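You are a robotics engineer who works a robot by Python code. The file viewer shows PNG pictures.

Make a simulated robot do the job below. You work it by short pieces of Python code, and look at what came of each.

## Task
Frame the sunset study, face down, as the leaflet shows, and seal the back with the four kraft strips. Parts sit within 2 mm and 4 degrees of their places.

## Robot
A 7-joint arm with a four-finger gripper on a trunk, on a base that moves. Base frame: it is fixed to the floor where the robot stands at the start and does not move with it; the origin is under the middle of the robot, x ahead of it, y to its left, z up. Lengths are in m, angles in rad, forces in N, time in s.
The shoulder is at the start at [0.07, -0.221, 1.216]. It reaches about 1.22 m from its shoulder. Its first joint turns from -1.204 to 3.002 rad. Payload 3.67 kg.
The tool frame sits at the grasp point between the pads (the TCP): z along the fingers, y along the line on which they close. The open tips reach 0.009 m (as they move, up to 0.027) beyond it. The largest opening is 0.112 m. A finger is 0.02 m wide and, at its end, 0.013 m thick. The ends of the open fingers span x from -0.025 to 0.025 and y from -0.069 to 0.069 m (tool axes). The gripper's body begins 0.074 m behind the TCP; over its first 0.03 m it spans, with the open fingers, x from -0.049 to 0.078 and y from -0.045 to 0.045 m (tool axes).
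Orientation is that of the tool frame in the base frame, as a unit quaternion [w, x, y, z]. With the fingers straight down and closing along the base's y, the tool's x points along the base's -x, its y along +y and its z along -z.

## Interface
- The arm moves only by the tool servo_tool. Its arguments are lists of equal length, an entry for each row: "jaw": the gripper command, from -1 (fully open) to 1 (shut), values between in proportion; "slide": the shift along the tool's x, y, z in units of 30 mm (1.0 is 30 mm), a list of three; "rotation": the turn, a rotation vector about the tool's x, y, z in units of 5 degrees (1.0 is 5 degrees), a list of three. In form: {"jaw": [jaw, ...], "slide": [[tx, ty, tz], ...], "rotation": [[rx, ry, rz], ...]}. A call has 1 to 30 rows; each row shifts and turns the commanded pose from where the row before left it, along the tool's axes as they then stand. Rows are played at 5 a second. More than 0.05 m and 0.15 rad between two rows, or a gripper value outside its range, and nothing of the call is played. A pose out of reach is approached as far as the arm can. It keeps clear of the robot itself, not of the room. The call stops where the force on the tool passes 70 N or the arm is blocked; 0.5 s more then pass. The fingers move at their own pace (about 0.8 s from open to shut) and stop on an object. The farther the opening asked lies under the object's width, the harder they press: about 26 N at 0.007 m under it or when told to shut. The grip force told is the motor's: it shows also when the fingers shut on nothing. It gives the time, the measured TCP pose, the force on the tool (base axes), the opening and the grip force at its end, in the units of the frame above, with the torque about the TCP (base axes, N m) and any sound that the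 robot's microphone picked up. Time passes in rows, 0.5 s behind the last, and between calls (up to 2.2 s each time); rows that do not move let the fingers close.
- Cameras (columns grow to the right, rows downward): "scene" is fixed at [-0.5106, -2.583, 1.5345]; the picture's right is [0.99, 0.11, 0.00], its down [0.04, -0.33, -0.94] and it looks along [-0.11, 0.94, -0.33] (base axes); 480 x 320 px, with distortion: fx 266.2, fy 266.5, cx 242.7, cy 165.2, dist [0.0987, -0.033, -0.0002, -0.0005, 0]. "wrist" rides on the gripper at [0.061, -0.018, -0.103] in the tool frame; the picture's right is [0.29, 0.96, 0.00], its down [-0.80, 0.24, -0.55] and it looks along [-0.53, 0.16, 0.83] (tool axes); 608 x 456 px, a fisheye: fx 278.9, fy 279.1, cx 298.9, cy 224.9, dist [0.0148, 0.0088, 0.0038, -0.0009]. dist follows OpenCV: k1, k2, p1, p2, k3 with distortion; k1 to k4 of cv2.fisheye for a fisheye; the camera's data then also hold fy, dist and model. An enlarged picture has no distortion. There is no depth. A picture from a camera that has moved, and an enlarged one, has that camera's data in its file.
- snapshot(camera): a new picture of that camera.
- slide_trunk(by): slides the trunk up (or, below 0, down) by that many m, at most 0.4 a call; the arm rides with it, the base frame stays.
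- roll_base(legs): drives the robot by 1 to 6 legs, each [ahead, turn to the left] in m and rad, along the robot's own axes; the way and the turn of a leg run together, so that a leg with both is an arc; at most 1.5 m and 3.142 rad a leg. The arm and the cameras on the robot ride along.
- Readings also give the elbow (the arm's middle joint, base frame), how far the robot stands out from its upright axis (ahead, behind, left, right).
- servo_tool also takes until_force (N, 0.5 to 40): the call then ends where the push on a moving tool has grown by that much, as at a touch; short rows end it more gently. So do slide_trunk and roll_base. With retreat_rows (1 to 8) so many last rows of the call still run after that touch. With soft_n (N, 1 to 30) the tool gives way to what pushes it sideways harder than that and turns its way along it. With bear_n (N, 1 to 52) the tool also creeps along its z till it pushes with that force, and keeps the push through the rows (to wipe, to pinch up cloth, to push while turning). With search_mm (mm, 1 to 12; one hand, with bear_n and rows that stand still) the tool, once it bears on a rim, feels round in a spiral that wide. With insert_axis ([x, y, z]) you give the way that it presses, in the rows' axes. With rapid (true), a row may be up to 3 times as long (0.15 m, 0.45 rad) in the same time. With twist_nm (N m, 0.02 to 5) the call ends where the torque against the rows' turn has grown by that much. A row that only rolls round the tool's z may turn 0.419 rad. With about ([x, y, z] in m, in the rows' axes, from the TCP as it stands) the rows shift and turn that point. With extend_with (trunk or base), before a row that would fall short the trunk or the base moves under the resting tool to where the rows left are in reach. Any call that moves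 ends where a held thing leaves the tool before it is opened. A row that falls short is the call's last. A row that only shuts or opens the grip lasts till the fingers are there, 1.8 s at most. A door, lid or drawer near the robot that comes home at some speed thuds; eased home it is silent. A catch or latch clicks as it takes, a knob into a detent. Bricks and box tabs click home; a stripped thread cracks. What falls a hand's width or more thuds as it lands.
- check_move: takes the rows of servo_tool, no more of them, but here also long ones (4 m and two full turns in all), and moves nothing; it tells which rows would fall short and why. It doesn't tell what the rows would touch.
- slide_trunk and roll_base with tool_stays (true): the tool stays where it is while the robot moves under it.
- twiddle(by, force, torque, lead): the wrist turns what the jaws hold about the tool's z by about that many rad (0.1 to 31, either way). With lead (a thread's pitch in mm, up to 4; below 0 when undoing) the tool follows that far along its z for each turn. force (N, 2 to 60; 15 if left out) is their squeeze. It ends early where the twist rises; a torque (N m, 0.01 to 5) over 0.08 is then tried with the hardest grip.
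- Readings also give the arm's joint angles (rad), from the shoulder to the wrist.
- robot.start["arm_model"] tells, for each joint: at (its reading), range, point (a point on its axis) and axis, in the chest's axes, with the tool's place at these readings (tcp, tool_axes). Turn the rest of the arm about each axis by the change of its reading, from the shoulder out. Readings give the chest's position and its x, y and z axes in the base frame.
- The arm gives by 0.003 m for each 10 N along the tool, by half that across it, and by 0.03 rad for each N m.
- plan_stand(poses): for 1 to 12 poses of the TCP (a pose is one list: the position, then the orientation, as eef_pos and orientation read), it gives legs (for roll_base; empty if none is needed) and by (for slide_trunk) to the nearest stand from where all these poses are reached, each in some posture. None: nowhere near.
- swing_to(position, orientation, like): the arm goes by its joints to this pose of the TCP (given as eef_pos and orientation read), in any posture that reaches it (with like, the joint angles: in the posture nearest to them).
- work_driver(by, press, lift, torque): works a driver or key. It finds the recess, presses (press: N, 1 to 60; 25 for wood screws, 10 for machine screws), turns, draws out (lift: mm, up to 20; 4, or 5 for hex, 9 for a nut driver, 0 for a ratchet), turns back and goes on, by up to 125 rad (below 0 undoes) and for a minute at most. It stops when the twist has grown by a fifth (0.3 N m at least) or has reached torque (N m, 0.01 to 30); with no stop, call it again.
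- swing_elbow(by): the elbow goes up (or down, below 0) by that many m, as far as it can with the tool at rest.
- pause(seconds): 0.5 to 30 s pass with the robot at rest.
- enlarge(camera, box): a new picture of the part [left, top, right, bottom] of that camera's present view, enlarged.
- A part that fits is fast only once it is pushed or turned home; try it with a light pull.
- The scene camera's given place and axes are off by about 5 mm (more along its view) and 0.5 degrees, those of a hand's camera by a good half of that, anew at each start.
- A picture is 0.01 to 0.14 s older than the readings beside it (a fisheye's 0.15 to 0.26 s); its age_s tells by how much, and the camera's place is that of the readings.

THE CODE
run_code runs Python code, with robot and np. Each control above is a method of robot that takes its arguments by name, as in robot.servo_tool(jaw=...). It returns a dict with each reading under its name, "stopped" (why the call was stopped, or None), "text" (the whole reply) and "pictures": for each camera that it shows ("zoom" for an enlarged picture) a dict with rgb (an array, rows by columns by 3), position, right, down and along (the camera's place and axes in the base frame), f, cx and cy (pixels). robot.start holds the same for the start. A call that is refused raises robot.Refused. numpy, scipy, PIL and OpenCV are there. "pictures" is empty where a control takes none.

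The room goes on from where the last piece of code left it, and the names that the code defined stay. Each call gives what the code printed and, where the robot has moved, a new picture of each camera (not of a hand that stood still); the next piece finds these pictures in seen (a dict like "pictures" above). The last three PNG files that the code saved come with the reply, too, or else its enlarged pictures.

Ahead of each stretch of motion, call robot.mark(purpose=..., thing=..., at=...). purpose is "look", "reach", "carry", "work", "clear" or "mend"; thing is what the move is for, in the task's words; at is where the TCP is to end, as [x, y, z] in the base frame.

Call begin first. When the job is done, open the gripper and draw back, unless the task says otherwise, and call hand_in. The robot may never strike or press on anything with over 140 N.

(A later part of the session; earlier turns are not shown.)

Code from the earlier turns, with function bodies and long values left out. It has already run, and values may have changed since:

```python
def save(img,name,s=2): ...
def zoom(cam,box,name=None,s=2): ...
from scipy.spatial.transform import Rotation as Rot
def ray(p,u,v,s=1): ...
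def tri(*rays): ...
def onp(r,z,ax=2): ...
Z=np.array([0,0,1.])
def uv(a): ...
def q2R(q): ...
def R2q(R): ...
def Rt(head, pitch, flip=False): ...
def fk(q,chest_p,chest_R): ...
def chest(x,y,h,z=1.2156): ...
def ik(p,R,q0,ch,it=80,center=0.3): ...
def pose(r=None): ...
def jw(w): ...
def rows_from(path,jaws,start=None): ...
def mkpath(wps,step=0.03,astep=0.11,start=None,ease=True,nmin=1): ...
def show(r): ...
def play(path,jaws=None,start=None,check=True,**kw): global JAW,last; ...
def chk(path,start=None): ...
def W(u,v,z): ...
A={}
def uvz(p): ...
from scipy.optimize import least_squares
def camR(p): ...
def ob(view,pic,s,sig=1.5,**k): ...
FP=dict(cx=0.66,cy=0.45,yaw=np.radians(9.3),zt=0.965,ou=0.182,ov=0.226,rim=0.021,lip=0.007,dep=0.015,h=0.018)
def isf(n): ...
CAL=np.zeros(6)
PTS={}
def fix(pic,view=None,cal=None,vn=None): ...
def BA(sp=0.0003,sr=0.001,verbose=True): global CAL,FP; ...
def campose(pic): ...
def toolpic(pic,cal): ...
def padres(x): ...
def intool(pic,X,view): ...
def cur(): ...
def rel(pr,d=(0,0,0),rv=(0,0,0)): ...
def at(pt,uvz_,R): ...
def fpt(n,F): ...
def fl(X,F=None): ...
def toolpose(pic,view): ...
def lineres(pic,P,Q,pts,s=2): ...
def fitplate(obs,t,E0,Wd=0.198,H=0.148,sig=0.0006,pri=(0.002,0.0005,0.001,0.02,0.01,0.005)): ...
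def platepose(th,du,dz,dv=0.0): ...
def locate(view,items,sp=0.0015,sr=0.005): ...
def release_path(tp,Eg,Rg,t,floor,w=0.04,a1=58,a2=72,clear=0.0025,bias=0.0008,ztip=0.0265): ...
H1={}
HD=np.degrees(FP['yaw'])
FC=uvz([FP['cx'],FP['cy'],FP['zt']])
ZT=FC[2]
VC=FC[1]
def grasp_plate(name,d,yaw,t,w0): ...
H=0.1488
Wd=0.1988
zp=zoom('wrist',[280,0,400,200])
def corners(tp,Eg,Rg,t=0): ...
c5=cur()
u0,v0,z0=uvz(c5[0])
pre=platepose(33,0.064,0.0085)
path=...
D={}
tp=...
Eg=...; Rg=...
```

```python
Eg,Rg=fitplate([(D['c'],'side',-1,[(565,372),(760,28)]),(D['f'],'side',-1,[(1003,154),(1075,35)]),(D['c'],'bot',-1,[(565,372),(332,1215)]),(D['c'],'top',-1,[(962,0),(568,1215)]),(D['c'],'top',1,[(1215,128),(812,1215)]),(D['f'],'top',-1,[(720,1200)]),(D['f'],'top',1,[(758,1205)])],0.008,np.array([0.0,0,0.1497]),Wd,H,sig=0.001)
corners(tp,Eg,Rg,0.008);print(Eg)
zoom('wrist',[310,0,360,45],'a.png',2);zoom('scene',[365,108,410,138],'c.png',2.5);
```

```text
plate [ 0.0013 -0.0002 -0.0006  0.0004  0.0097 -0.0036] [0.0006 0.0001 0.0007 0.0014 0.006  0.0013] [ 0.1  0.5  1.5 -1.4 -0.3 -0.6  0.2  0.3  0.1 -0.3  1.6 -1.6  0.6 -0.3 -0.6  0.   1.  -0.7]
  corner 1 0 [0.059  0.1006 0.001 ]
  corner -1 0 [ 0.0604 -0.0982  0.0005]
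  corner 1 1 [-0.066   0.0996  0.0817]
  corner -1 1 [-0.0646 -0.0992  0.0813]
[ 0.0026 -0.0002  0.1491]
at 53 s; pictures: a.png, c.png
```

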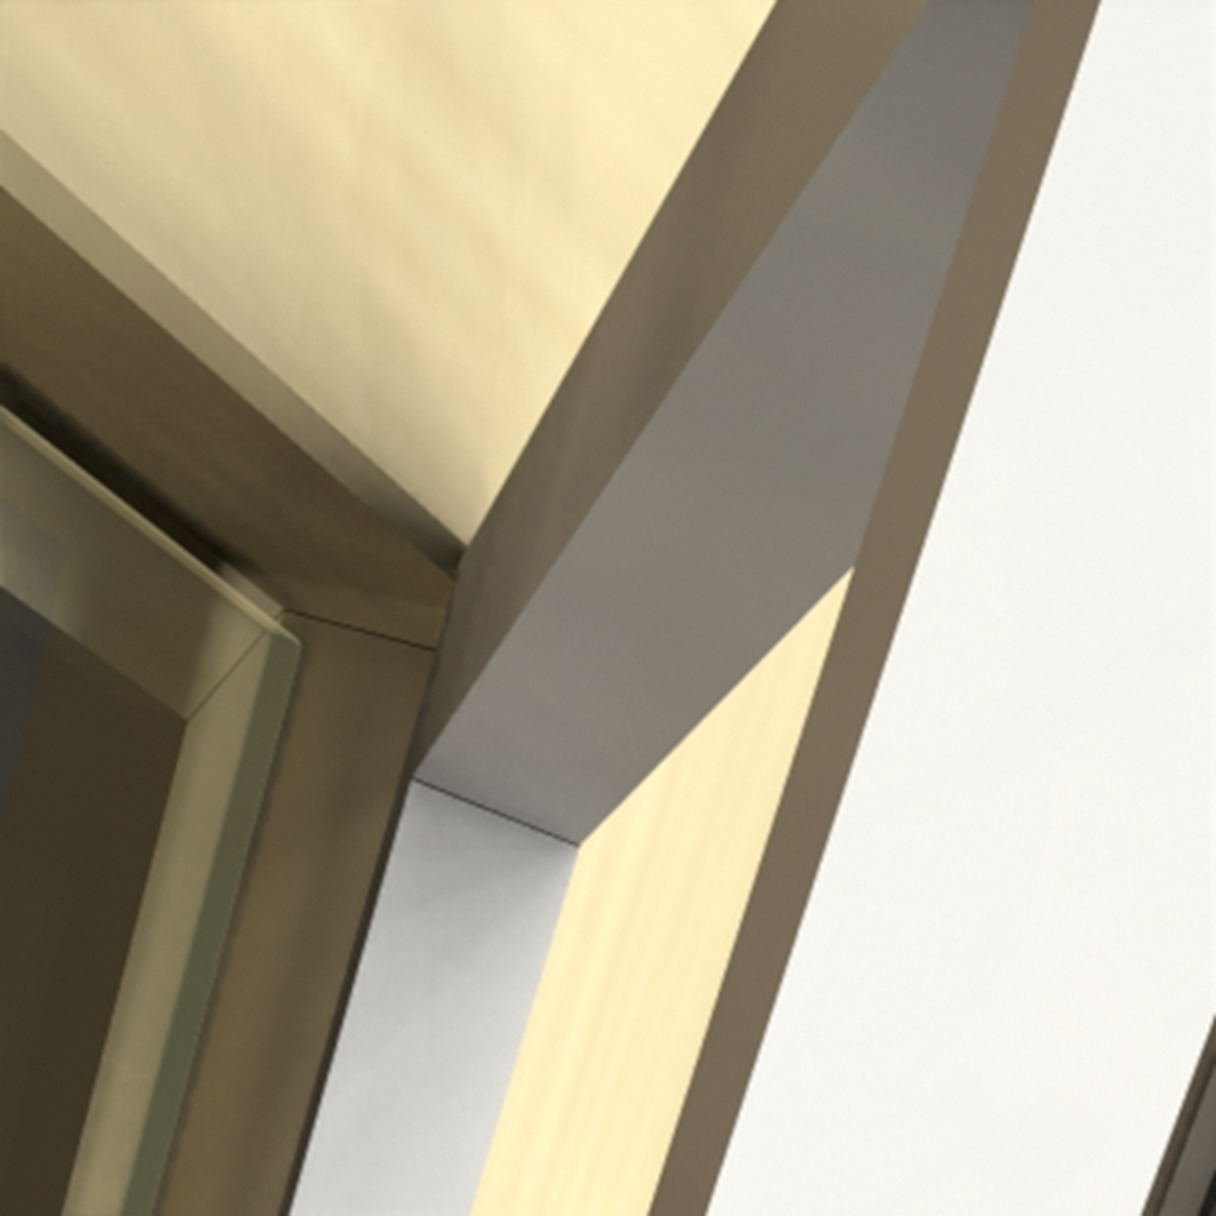

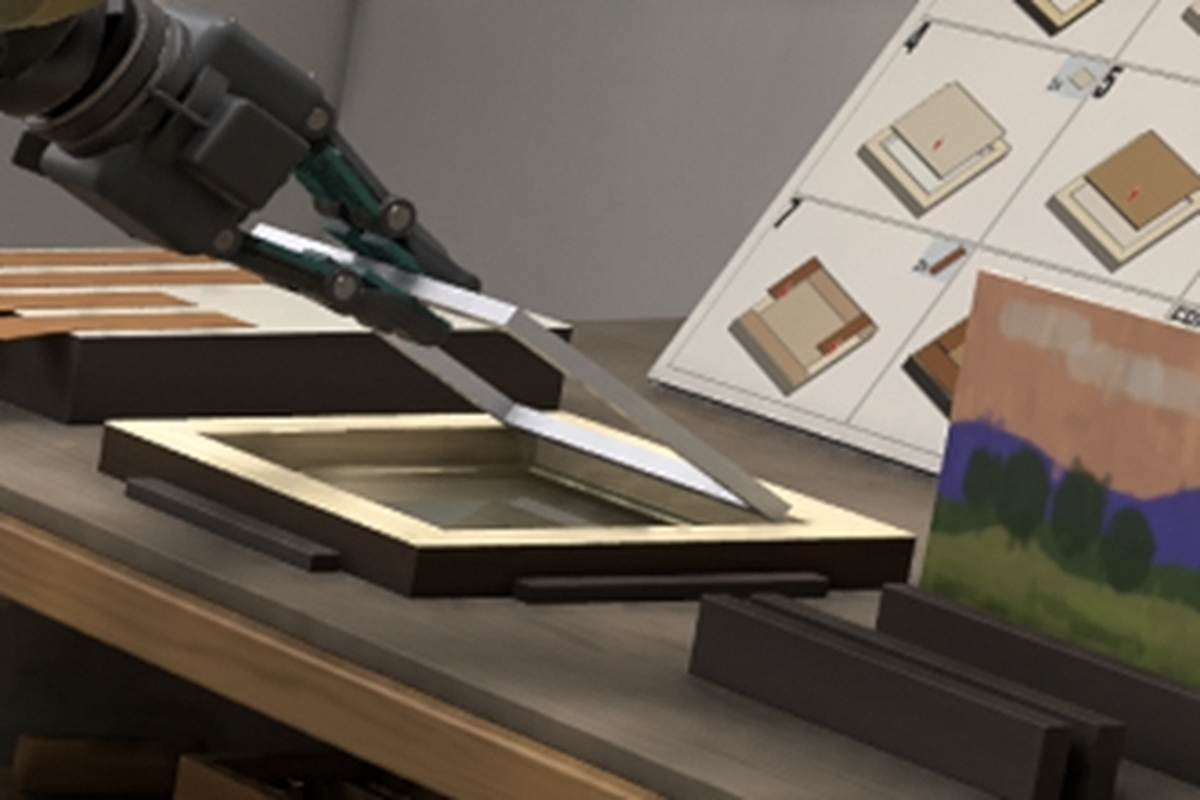

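```python
def mul(a,b): return a[0]+a[1]@b[0],a[1]@b[1]
def inv(a): return -a[1].T@a[0],a[1].T
I4=(np.zeros(3),np.eye(3))
LOG=[(I4,c5),(mul(inv(c5),pre),cur())]
def cmd():
    m=LOG[-1][1];Ti=inv(LOG[-1][0])
    def ps(x): return m[0]+x[:3],Rot.from_rotvec(x[3:]).as_matrix()@m[1]
    def res(x):
        r=[]
        for T,me in LOG:
            p,R=mul(ps(x),mul(Ti,T));r+=list((p-me[0])/0.001)+list(Rot.from_matrix(R@me[1].T).as_rotvec()/0.004)
        return np.array(r)
    return ps(least_squares(res,np.zeros(6),x_scale=0.001,loss='soft_l1').x)
play0=play
def play(path,jaws=None,start=None,**kw):
    global LOG
    start=start or cmd()
    r=play0(path,jaws,start=start,**kw);m=cur()
    if r['stopped'] or 'commanded pose is now' in r['text'] or 'bear_n' in kw or 'soft_n' in kw: LOG=[(I4,m)]
    else: LOG.append((mul(LOG[-1][0],mul(inv(start),path[-1])),m))
    print('    meas',fl(m[0]),'meas-target',uvz(m[0]-path[-1][0]),uvz(Rot.from_matrix(m[1]@path[-1][1].T).as_rotvec()))
    return r
cc=cmd();m=cur();print(uvz(cc[0]-m[0]),uvz(Rot.from_matrix(cc[1]@m[1].T).as_rotvec()))
Rg=Rot.from_rotvec([0.0004,0.004,-0.0036]).as_matrix()
print(fl(tp[0]+tp[1]@Eg))
path=[platepose(*a) for a in [(33,0.0625,0.0041,-0.0002),(33,0.063,0.002,-0.0002),(33,0.064,-0.0005,-0.0002),(32.5,0.0655,-0.0035,-0.0002),(31.5,0.067,-0.006),(30.5,0.0685,-0.008),(29.5,0.070,-0.0095),(28,0.071,-0.010),(26.5,0.072,-0.0105)]]
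r=play(path,1,start=tp,until_force=2.5)
D={};D['c']=zoom('wrist',[280,0,380,80],'a.png',2);D['f']=zoom('wrist',[110,0,380,320],'b.png',2);zoom('scene',[365,108,410,138],'c.png',2.5);
```

```text
[ 0.0002 -0.0008  0.0008] [ 0.0006 -0.0014  0.002 ]
[0.0618 0.0012 0.0041]
t 55.0 pos [0.6272 0.4335 0.9885] uvz [0.6885 0.3275 0.9885] pitch 26.55 xhead 9.02 xz 0.24 F [-0.1, -0.8, 0.0] T [0.0, 0.03, -0.01] open 0.007 grip 26.2 stopped None
    joint angles: [1.998, 0.389, 0.791, 2.087, 0.813, 1.651, 0.878] | joints allow a turn about the tool's z of: [2.618, -3.665]
    meas [-0.0587 -0.0022  0.0577] meas-target [ 0.0027 -0.0001  0.0015] [0.0026 0.0013 0.0018]
at 55 s; pictures: scene, wrist, a.png, b.png, c.png
```

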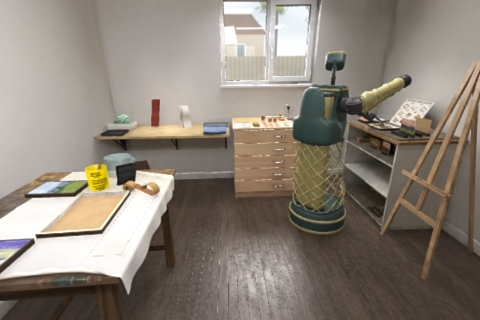

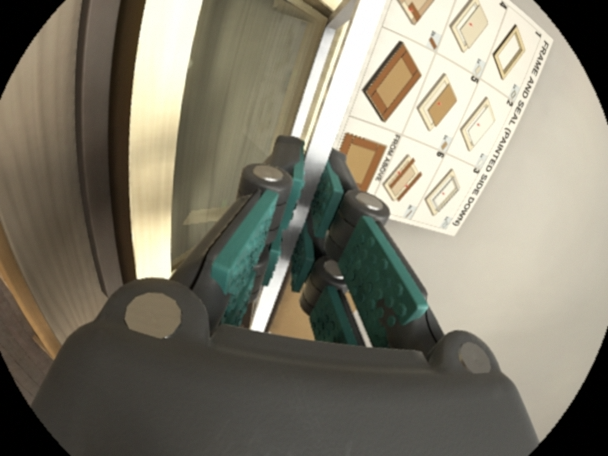

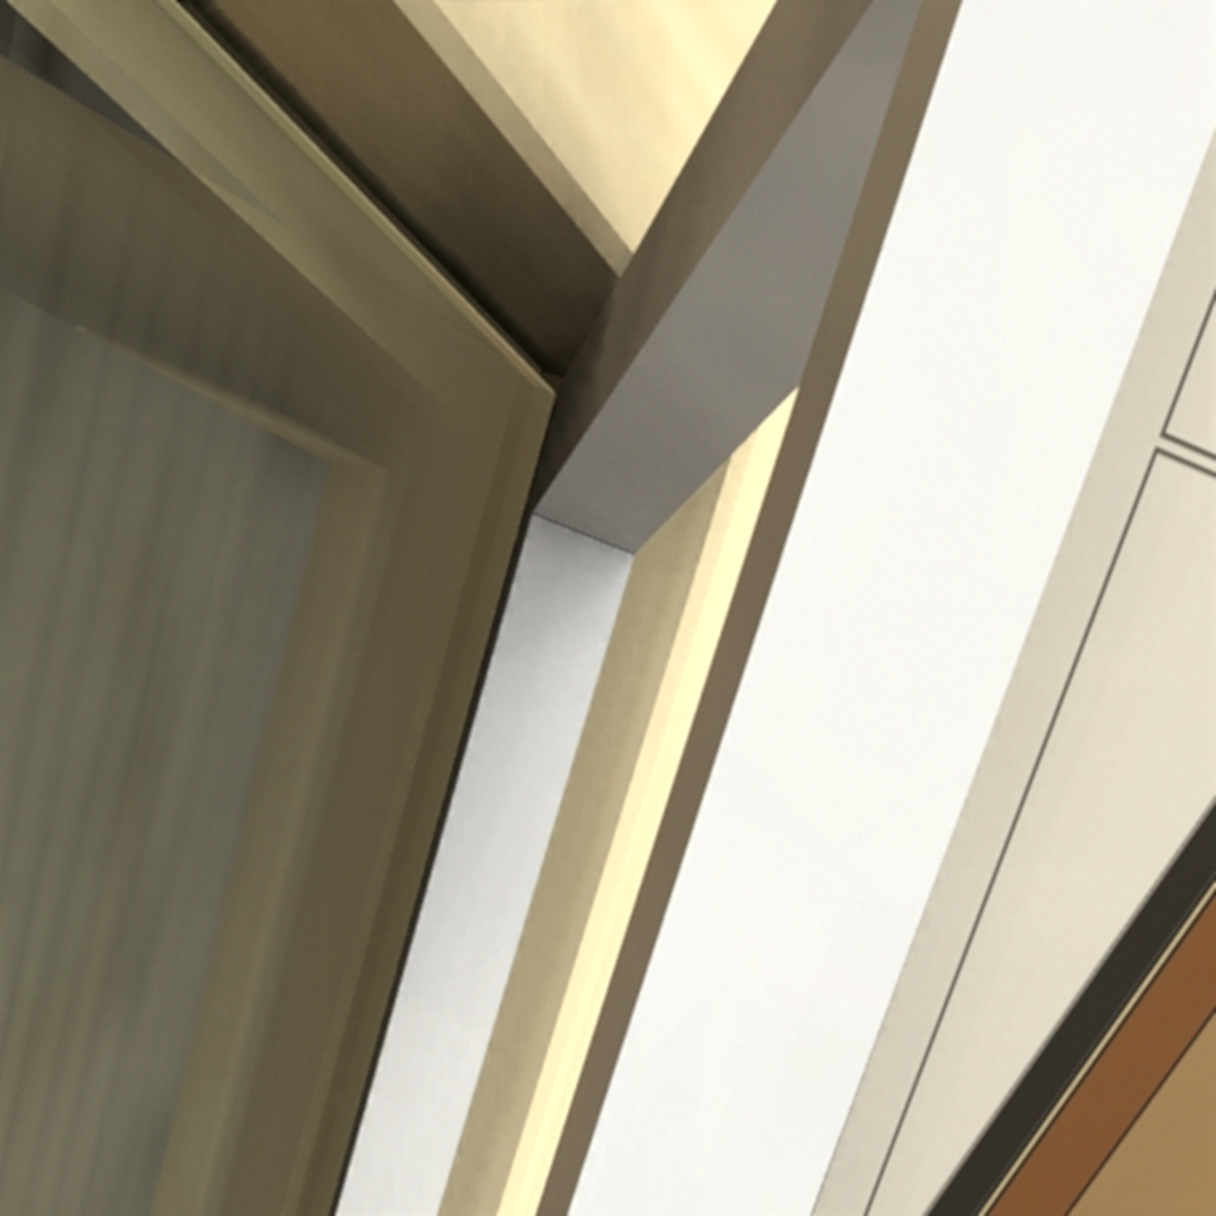

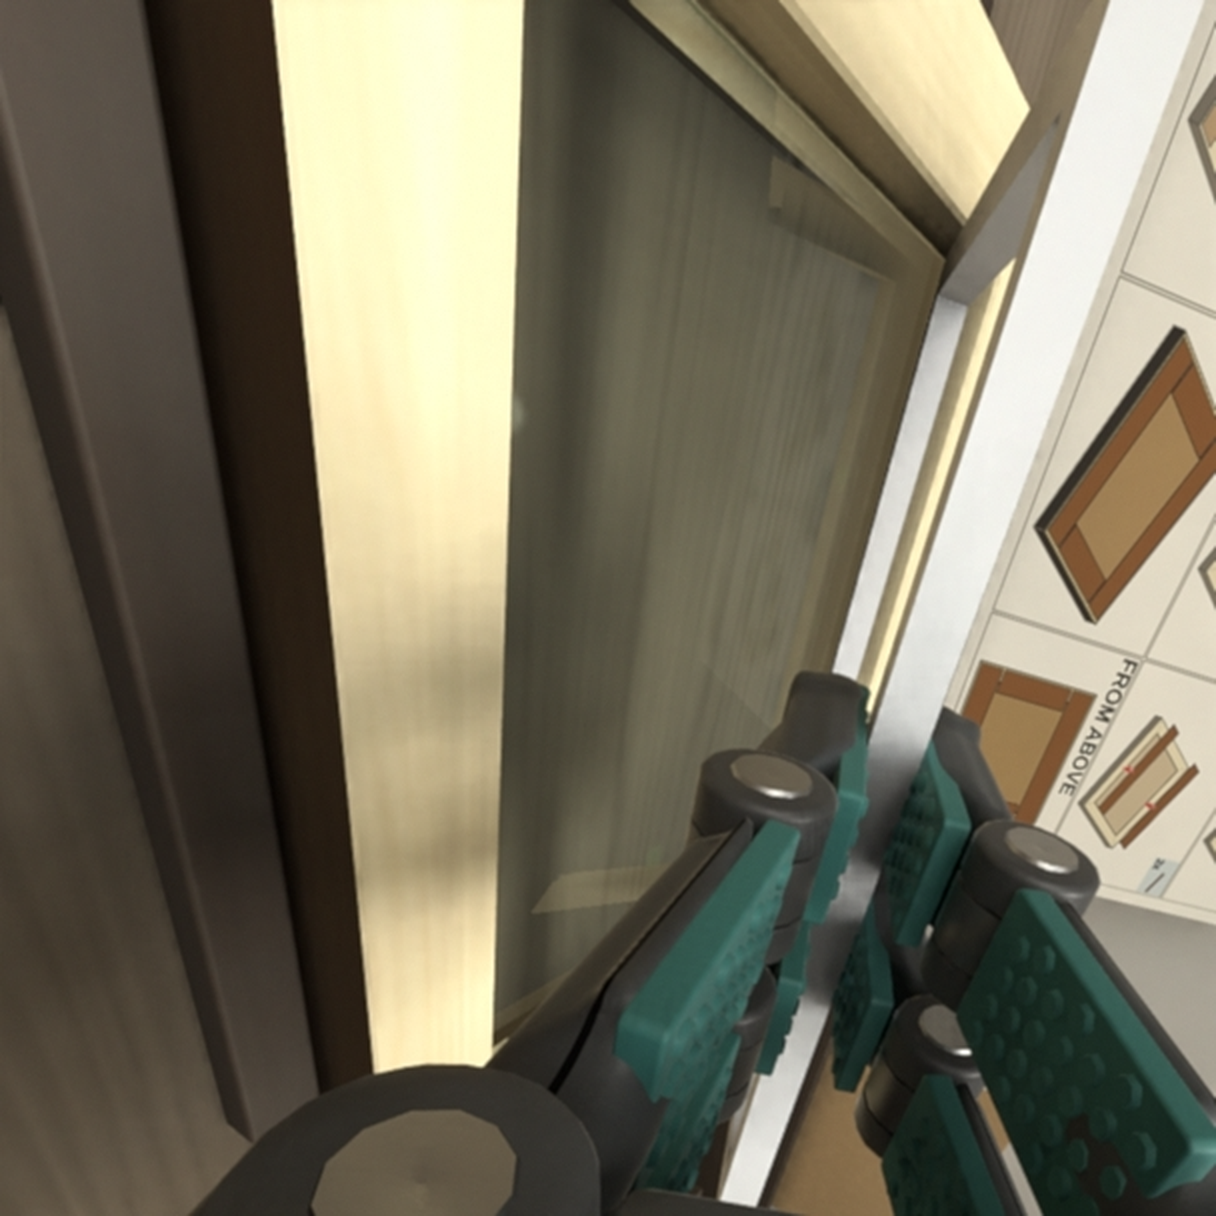

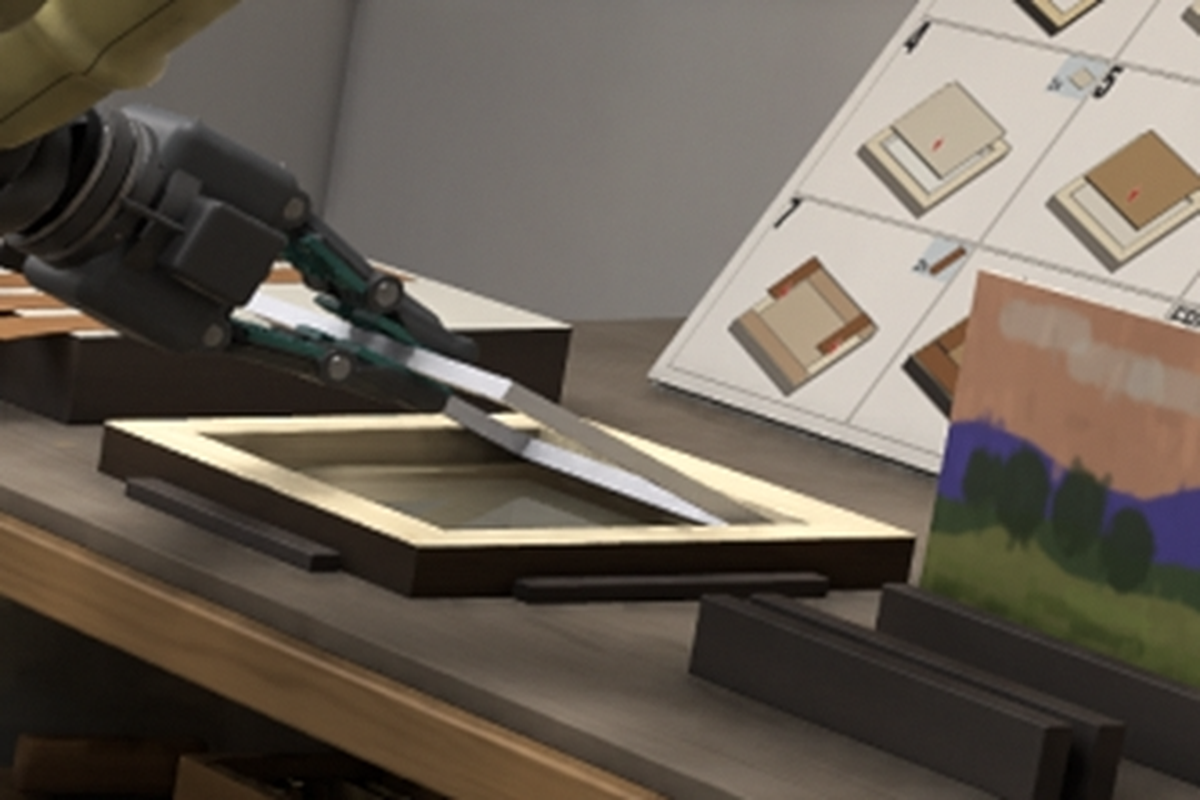

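```python
tp=locate('E2',[(D['c'],dict(w_nh__w_fh=[(393,0),(619,276)],w_fl__w_fh=[(729,458),(497,1215)],l_nh__l_fh=[(8,0),(178,160)])),(D['f'],dict(o_nl__o_nh=[(272,0),(373,1070)],i_nl__i_nh=[(524,0),(494,1040)],o_nh__o_fh=[(980,0),(1030,109)],w_nh__w_fh=[(778,0)]))])
corners(tp,Eg,Rg,0.008)
P,J,n1=release_path(tp,Eg,Rg,0.008,-0.0152,w=0.044,clear=0.003)
```

```text
locate [-0.  -0.3  0.1  0.3 -0.5 -0.3  0.3 -0.6 -0.2  0.4  0.3  0.1  0.6 -0.5 -0.  -0.1  0.1 -0.6 -0.5] 
 true-meas [-0.0005 -0.0002 -0.001 ] [-0.0005  0.0036 -0.0001]
  corner 1 0 [ 0.0719  0.0995 -0.0139]
  corner -1 0 [ 0.0722 -0.0993 -0.0144]
  corner 1 1 [-0.061   0.0991  0.0531]
  corner -1 1 [-0.0607 -0.0997  0.0527]
th0,th1 [27.297  18.5412] s0 0.026210036808089397 shift [0.0006 0.0003 0.    ]
at 55 s; pictures: none, as the robot has not moved
```

```python
r=play(P[1:],J[1:],start=tp)
zoom('wrist',[200,0,500,320],'b.png',2);zoom('scene',[365,108,410,138],'c.png',2);
```

```text
t 59.5 pos [0.6168 0.4317 0.9731] uvz [0.6779 0.3274 0.9731] pitch 71.63 xhead 9.05 xz 0.10 F [-0.6, 0.7, 0.3] T [0.0, -0.01, -0.01] open 0.044 grip 0.0 stopped None
    joint angles: [1.965, 0.621, 1.005, 1.941, 1.443, 1.264, 0.374] | joints allow a turn about the tool's z of: [2.618, -3.316]
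    meas [-0.0693 -0.0025  0.0421] meas-target [-0.0005 -0.0005  0.0021] [-0.0019 -0.0059 -0.002 ]
at 60 s; pictures: scene, wrist, b.png, c.png
```

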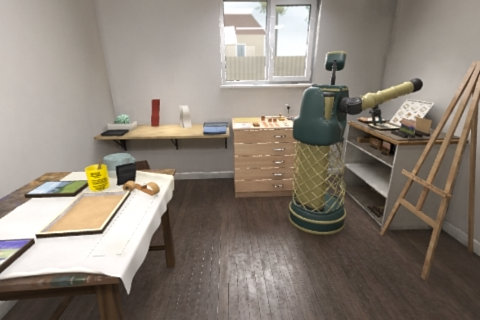

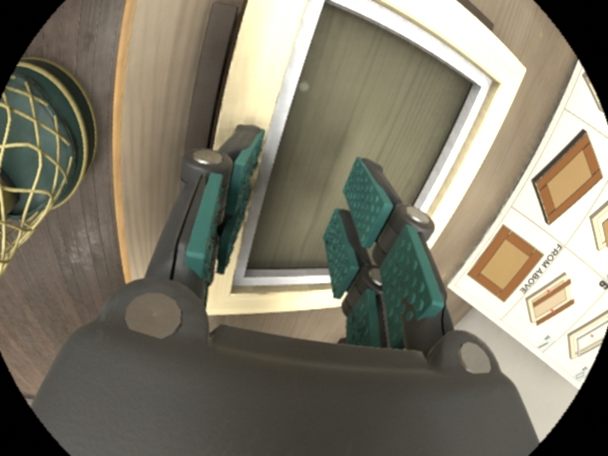

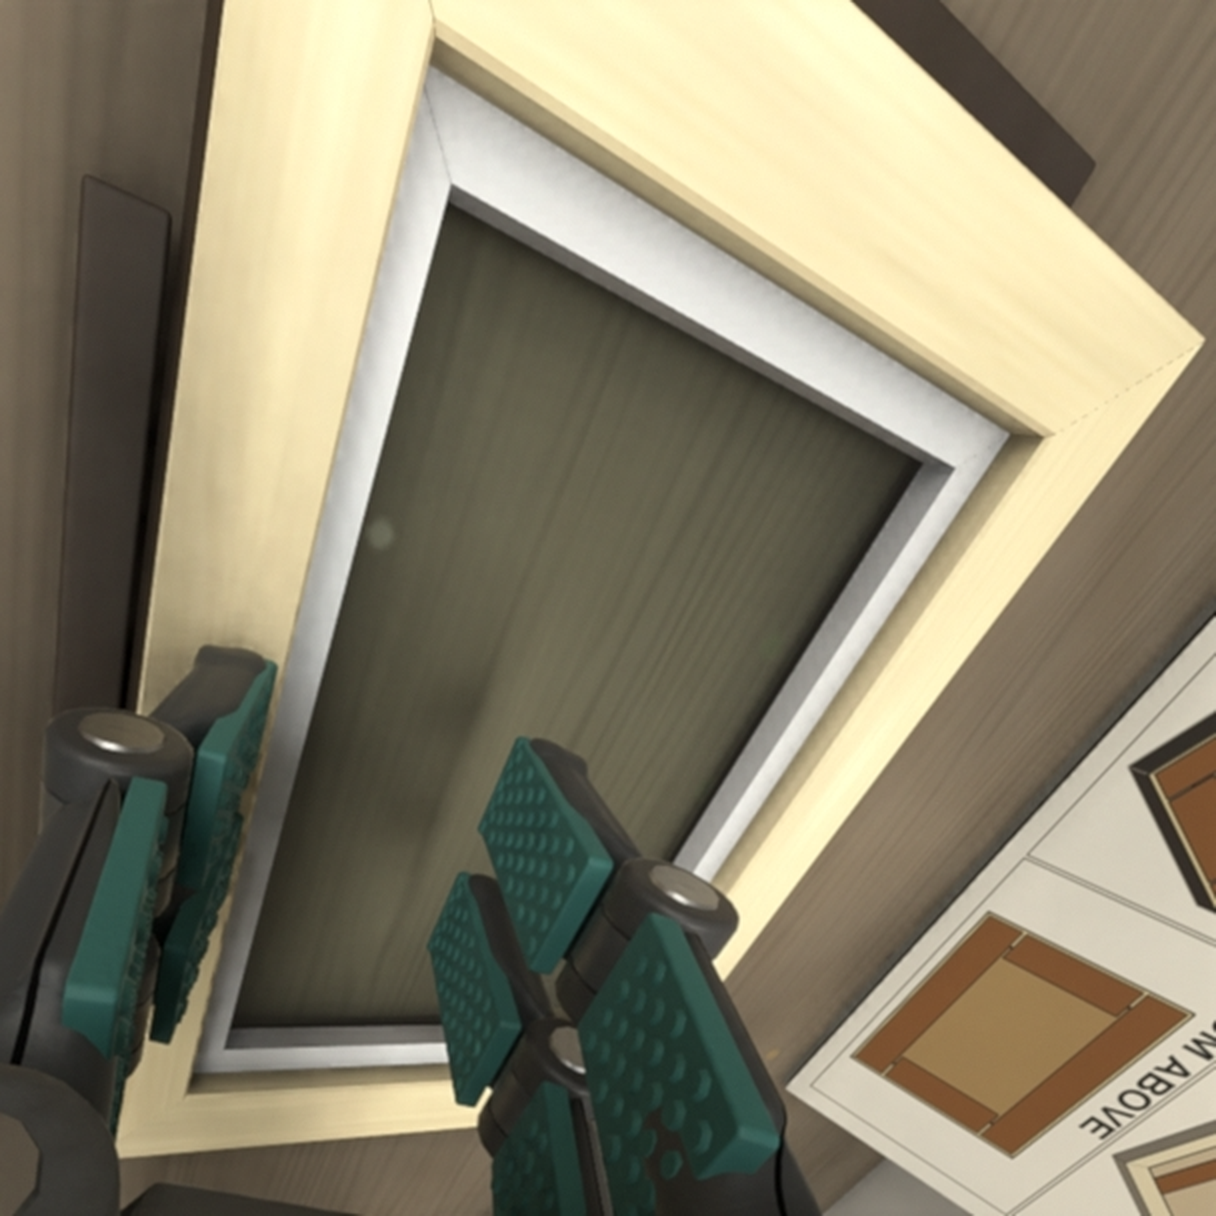

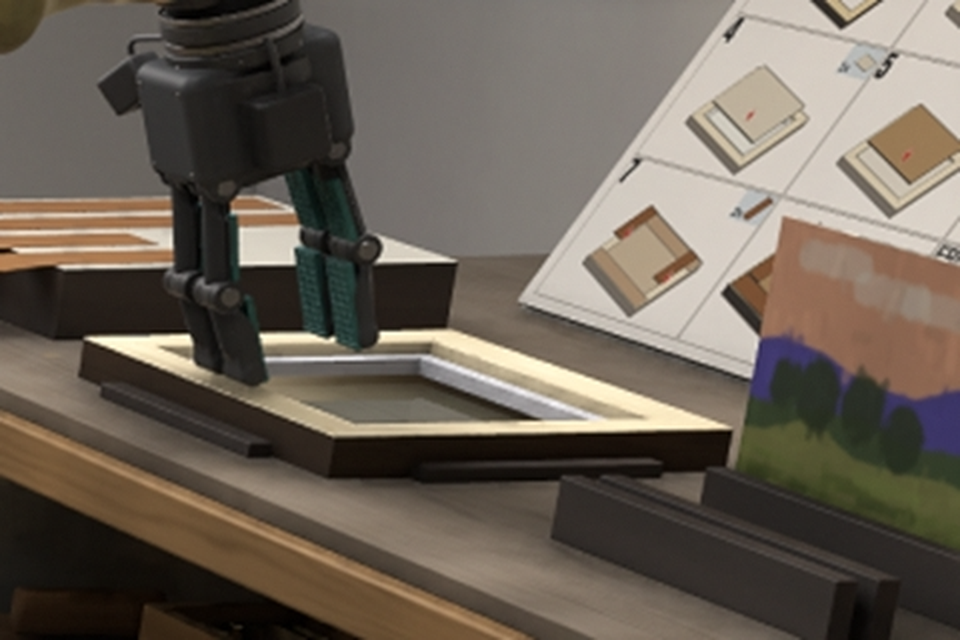

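```python
c=cmd();Rd=Rt(HD,90,True)
robot.mark(purpose='reach',thing='sunset study',at=[float(a) for a in W(0.7733,-0.02,1.06)])
path=mkpath([(W(0.69,0.305,1.02),Rt(HD,76,True)),(W(0.745,0.17,1.115),Rt(HD,87,True)),(W(0.7733,-0.009,1.125),Rd)],step=0.035,start=c)
r=play(path,jw(0.04),start=c)
H2={};H2['g']=zoom('wrist',[225,10,400,310],'a.png',2)
```

```text
t 62.9 pos [0.7658 0.1151 1.1241] uvz [ 0.7743 -0.0089  1.1241] pitch 89.64 xhead 9.17 xz 0.31 F [0.2, 0.4, -0.7] T [-0.02, 0.0, 0.0] open 0.04 grip 0.0 stopped None
    joint angles: [2.274, 1.323, 1.035, 1.981, 1.773, 1.641, -0.309] | joints allow a turn about the tool's z of: [3.316, -2.618]
    meas [ 0.0252 -0.3386  0.1931] meas-target [-0.0001  0.0002 -0.0002] [ 0.0036 -0.0062  0.0009]
at 63 s; pictures: scene, wrist, a.png
```

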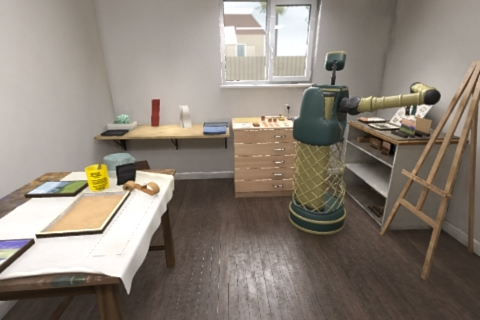

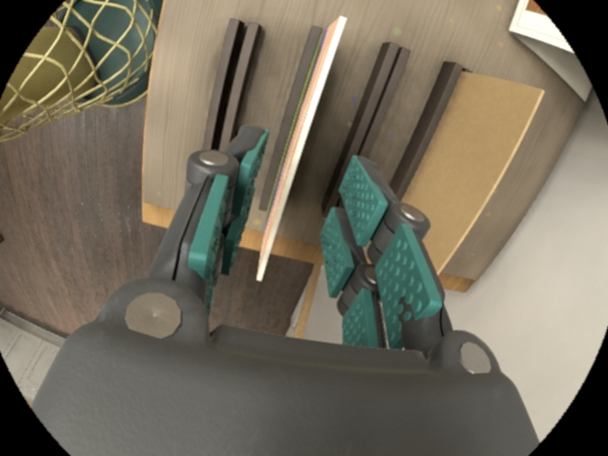

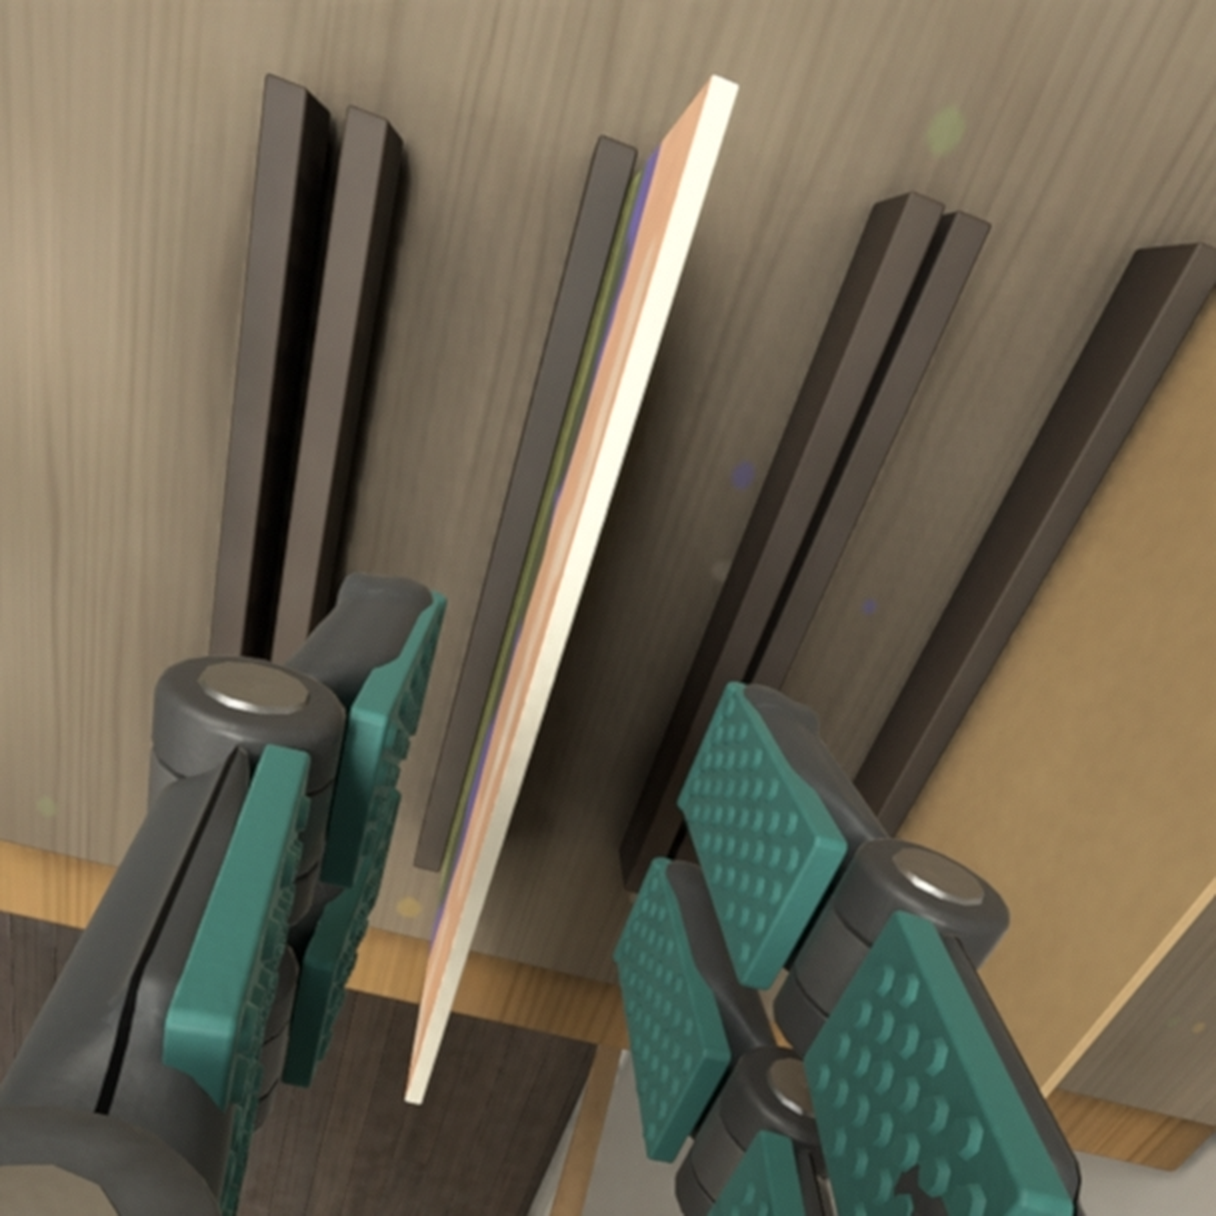

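```python
ob('H2',H2['g'],2,sd_h=(726,80),sd_l=(413,1102),ss_h0=(601,134),sp_h0=(268,73),sp_h3=(388,119),sg_h0=(912,191),dot6=(946,131),dot8=(742,475),dot11=(408,908))
ob('H1',H1['g'],2,dot11=(589,936));ob('A',A['stands'],2,sd_l=(27,1055))
BA(sp=0.001,sr=0.004)
for n in ('sd_h','sd_l'):print(n,uvz(PTS[n]),intool(H2['g'],PTS[n],'H2'))
```

```text
cost 55.73585234784933 n 334
CAL [ 0.0004 -0.0009  0.0046 -0.0004  0.0026  0.0012] [0.0004 0.0005 0.0007 0.0018 0.0017 0.0013]
{'cx': (0.6854, 0.0008), 'cy': (0.4455, 0.0007), 'yaw': (0.161, 0.0019), 'zt': (0.9319, 0.0011), 'ou': (0.2001, 0.0005), 'ov': (0.2502, 0.0006), 'rim': (0.0245, 0.0001), 'lip': (0.0067, 0.0001), 'dep': (0.0174, 0.0003), 'h': (0.0205, 0.0003), 'ch': (0.0007, 0.0001)} 9.224522119477038
A [ 0.0002  0.0007 -0.0005  0.0087  0.0021  0.0023]
B [-0.0001  0.0005  0.0003 -0.0025 -0.0002  0.0012]
C [-0.0005 -0.0009 -0.0003  0.0005  0.0026 -0.0082]
D [-0.0006 -0.0001  0.0009 -0.001  -0.0022 -0.0024]
H1 [ 0.0006 -0.0015 -0.0006 -0.      0.0009  0.    ]
H2 [-0.0001  0.0018  0.0009 -0.0002 -0.0008  0.001 ]
S [ 0.0002 -0.0001 -0.0004 -0.0004  0.0019  0.0044]
  big B i_nl [-3.0427 -0.1789]
  big D i_fh [-7.4764  3.7033]
  big D i_nl [ 0.4718 -6.1273]
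sd_h [0.773  0.0807 1.0591] [ 0.0913 -0.0011  0.0663]
sd_l [ 0.7724 -0.1187  1.0596] [-0.1081 -0.0016  0.0651]
at 63 s; pictures: none, as the robot has not moved
```

```python
U,V=uv(np.degrees(FP['yaw']));HD=np.degrees(FP['yaw']);FC=uvz([FP['cx'],FP['cy'],FP['zt']]);ZT=FC[2];UF=FC[0]+0.075;VC=FC[1]
err=grasp_plate('sunset study',(-0.0084,-0.0013,0.0647),0.002,0.004,0.04)
zp=zoom('wrist',[280,0,400,200],'b.png',2)
zoom('scene',[385,105,439,141],'c.png',2);
```

```text
t 66.2 pos [0.7649 0.1064 1.0596] uvz [ 0.7721 -0.0176  1.0596] pitch 90.00 xhead 9.24 xz 0.00 F [-0.5, -0.6, -0.1] T [0.0, -0.01, 0.01] open 0.004 grip 23.3 stopped None
    mean force: [0.01, 0.01, -0.05] | joint angles: [2.218, 1.353, 0.979, 2.009, 1.707, 1.552, -0.314] | joints allow a turn about the tool's z of: [3.316, -2.618]
    meas [ 0.0246 -0.347   0.1271] meas-target [ 0.0002  0.0001 -0.0011] [-0.0018  0.0056  0.0017]
grasp err [ 0.0001  0.0002  0.0011  0.0056 -0.0018 -0.0017]
t 68.4 pos [0.7649 0.1073 1.1004] uvz [ 0.7722 -0.0167  1.1004] pitch 90.00 xhead 9.33 xz 0.00 F [-0.2, -0.4, -0.3] T [-0.03, 0.0, -0.03] open 0.004 grip 23.8 stopped None
    joint angles: [2.267, 1.346, 1.004, 1.998, 1.751, 1.614, -0.316] | joints allow a turn about the tool's z of: [3.316, -2.618]
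    meas [ 0.0241 -0.3457  0.1698] meas-target [-0.0005  0.0013  0.0028] [ 0.0015  0.0013 -0.0003]
at 68 s; pictures: scene, wrist, b.png, c.png
```

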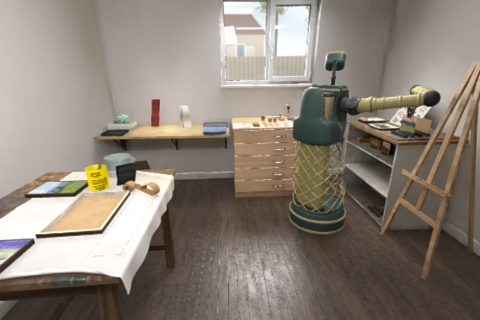

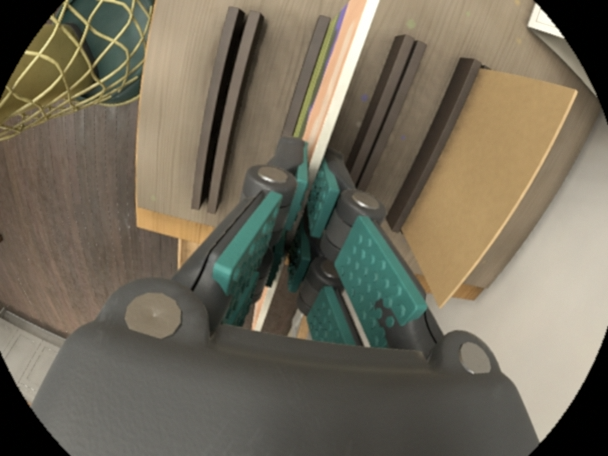

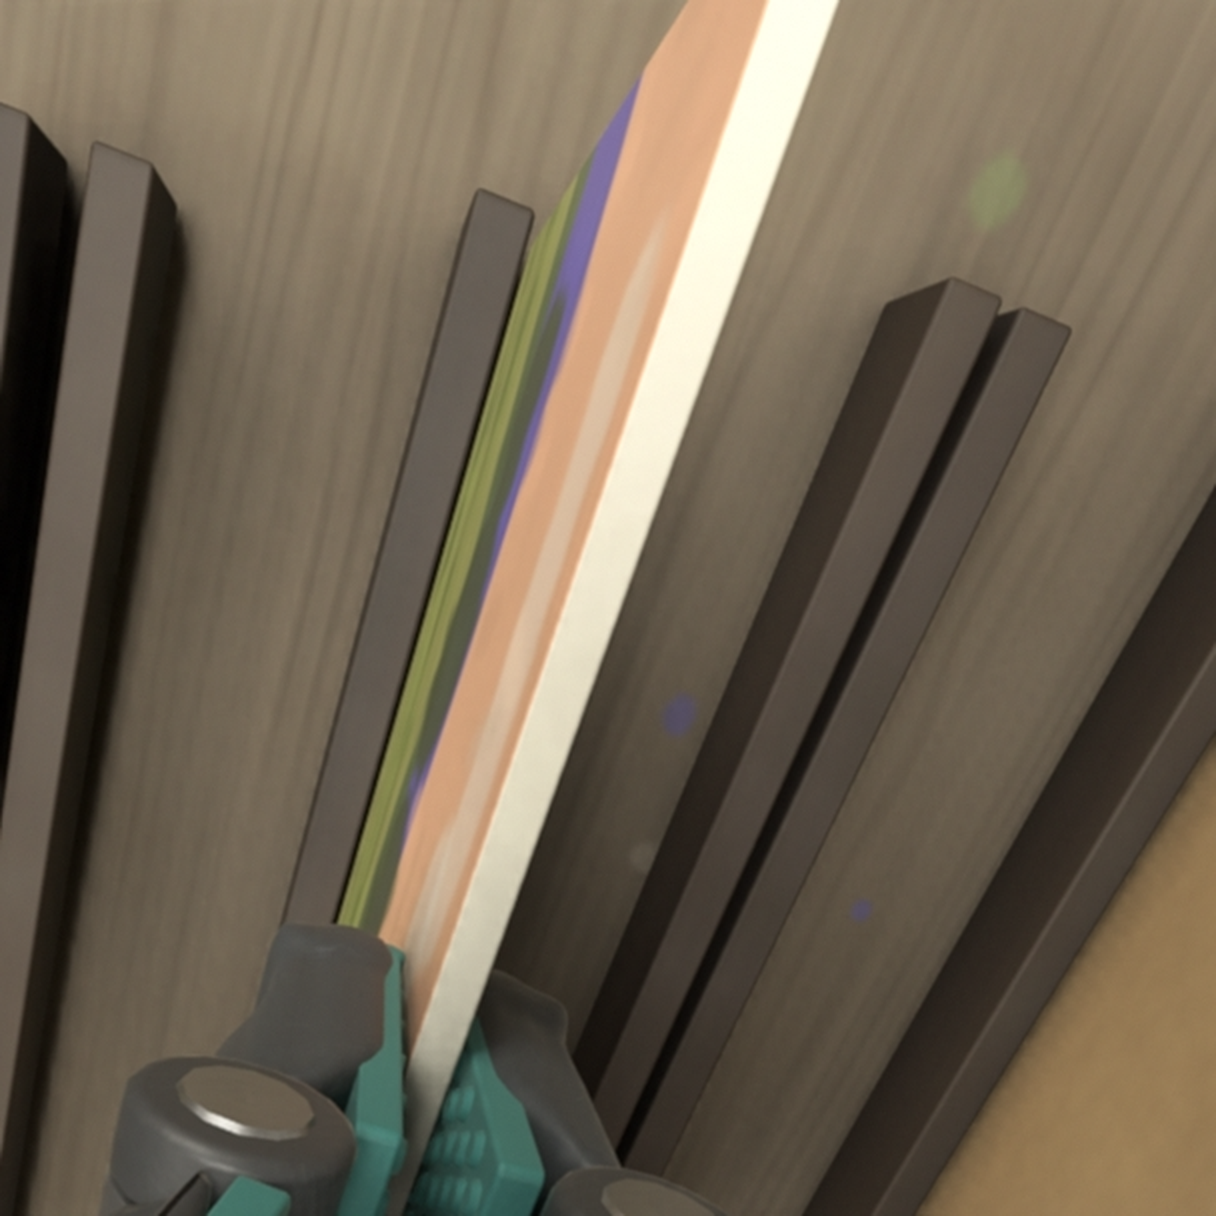

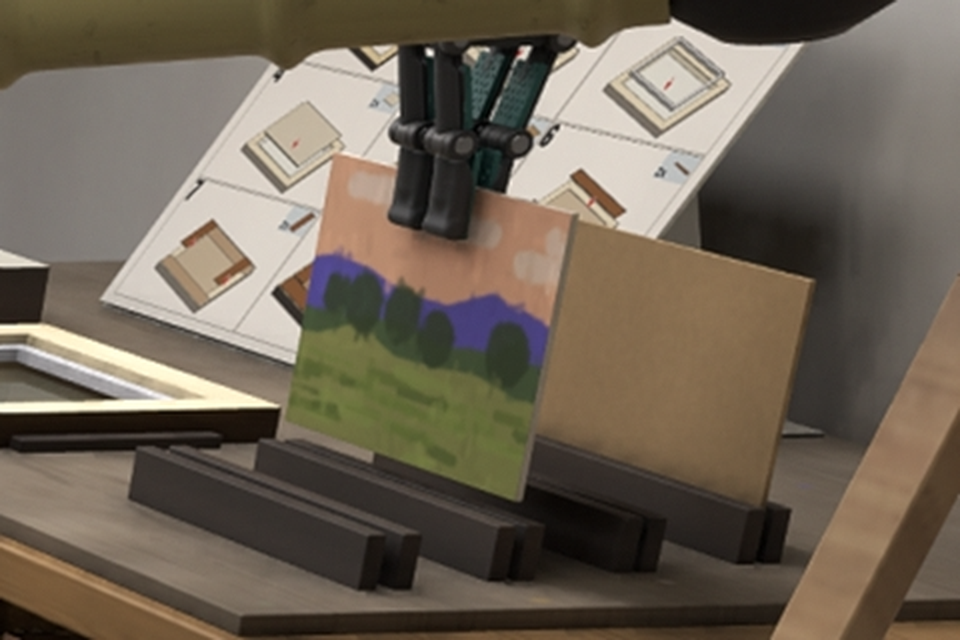

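```python
Eg,Rg=fitplate([(zp,'side',-1,[(535,237),(688,0)]),(zp,'bot',-1,[(535,237),(336,922)]),(zp,'top',-1,[(768,0),(408,1070)]),(zp,'top',1,[(840,0),(478,1005)])],0.004,np.array([0.0,0,0.1487]),Wd,H,sig=0.001)
print(Eg)
c5=cmd();u0,v0,z0=uvz(c5[0])
pre=platepose(30,0.066,0.0065)
path=mkpath([(W(u0,v0+0.04,z0+0.014),c5[1]),(W(u0-0.012,0.20,z0+0.015),Rt(HD,84,True)),platepose(55,0.055,0.026,-0.025),pre],step=0.028,astep=0.11,start=c5)
r=play(path,1,start=c5)
D={};D['c']=zoom('wrist',[280,0,380,80],'a.png',2);D['f']=zoom('wrist',[110,0,380,320],'b.png',2)
```

```text
plate [-0.0001 -0.      0.0007 -0.0017 -0.0023 -0.0007] [0.0007 0.0002 0.0009 0.0014 0.0064 0.0016] [ 0.4 -0.3 -1.3  1.  -0.  -1.2  0.8  0.6 -0.1 -0.1  0.7 -0.1 -0.2 -0.1]
[-0.0004  0.0002  0.1494]
t 73.2 pos [0.6227 0.4366 1.0115] uvz [0.6846 0.3311 1.0115] pitch 30.06 xhead 9.31 xz 0.06 F [-0.2, -0.2, -1.1] T [-0.01, 0.02, 0.0] open 0.004 grip 23.7 stopped None
    joint angles: [2.025, 0.426, 0.843, 2.096, 0.873, 1.625, 0.813] | joints allow a turn about the tool's z of: [2.618, -4.189]
    meas [-0.0627 -0.0009  0.0799] meas-target [ 0.0006 -0.001  -0.0013] [-0.0012 -0.0021 -0.003 ]
at 73 s; pictures: scene, wrist, a.png, b.png
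```

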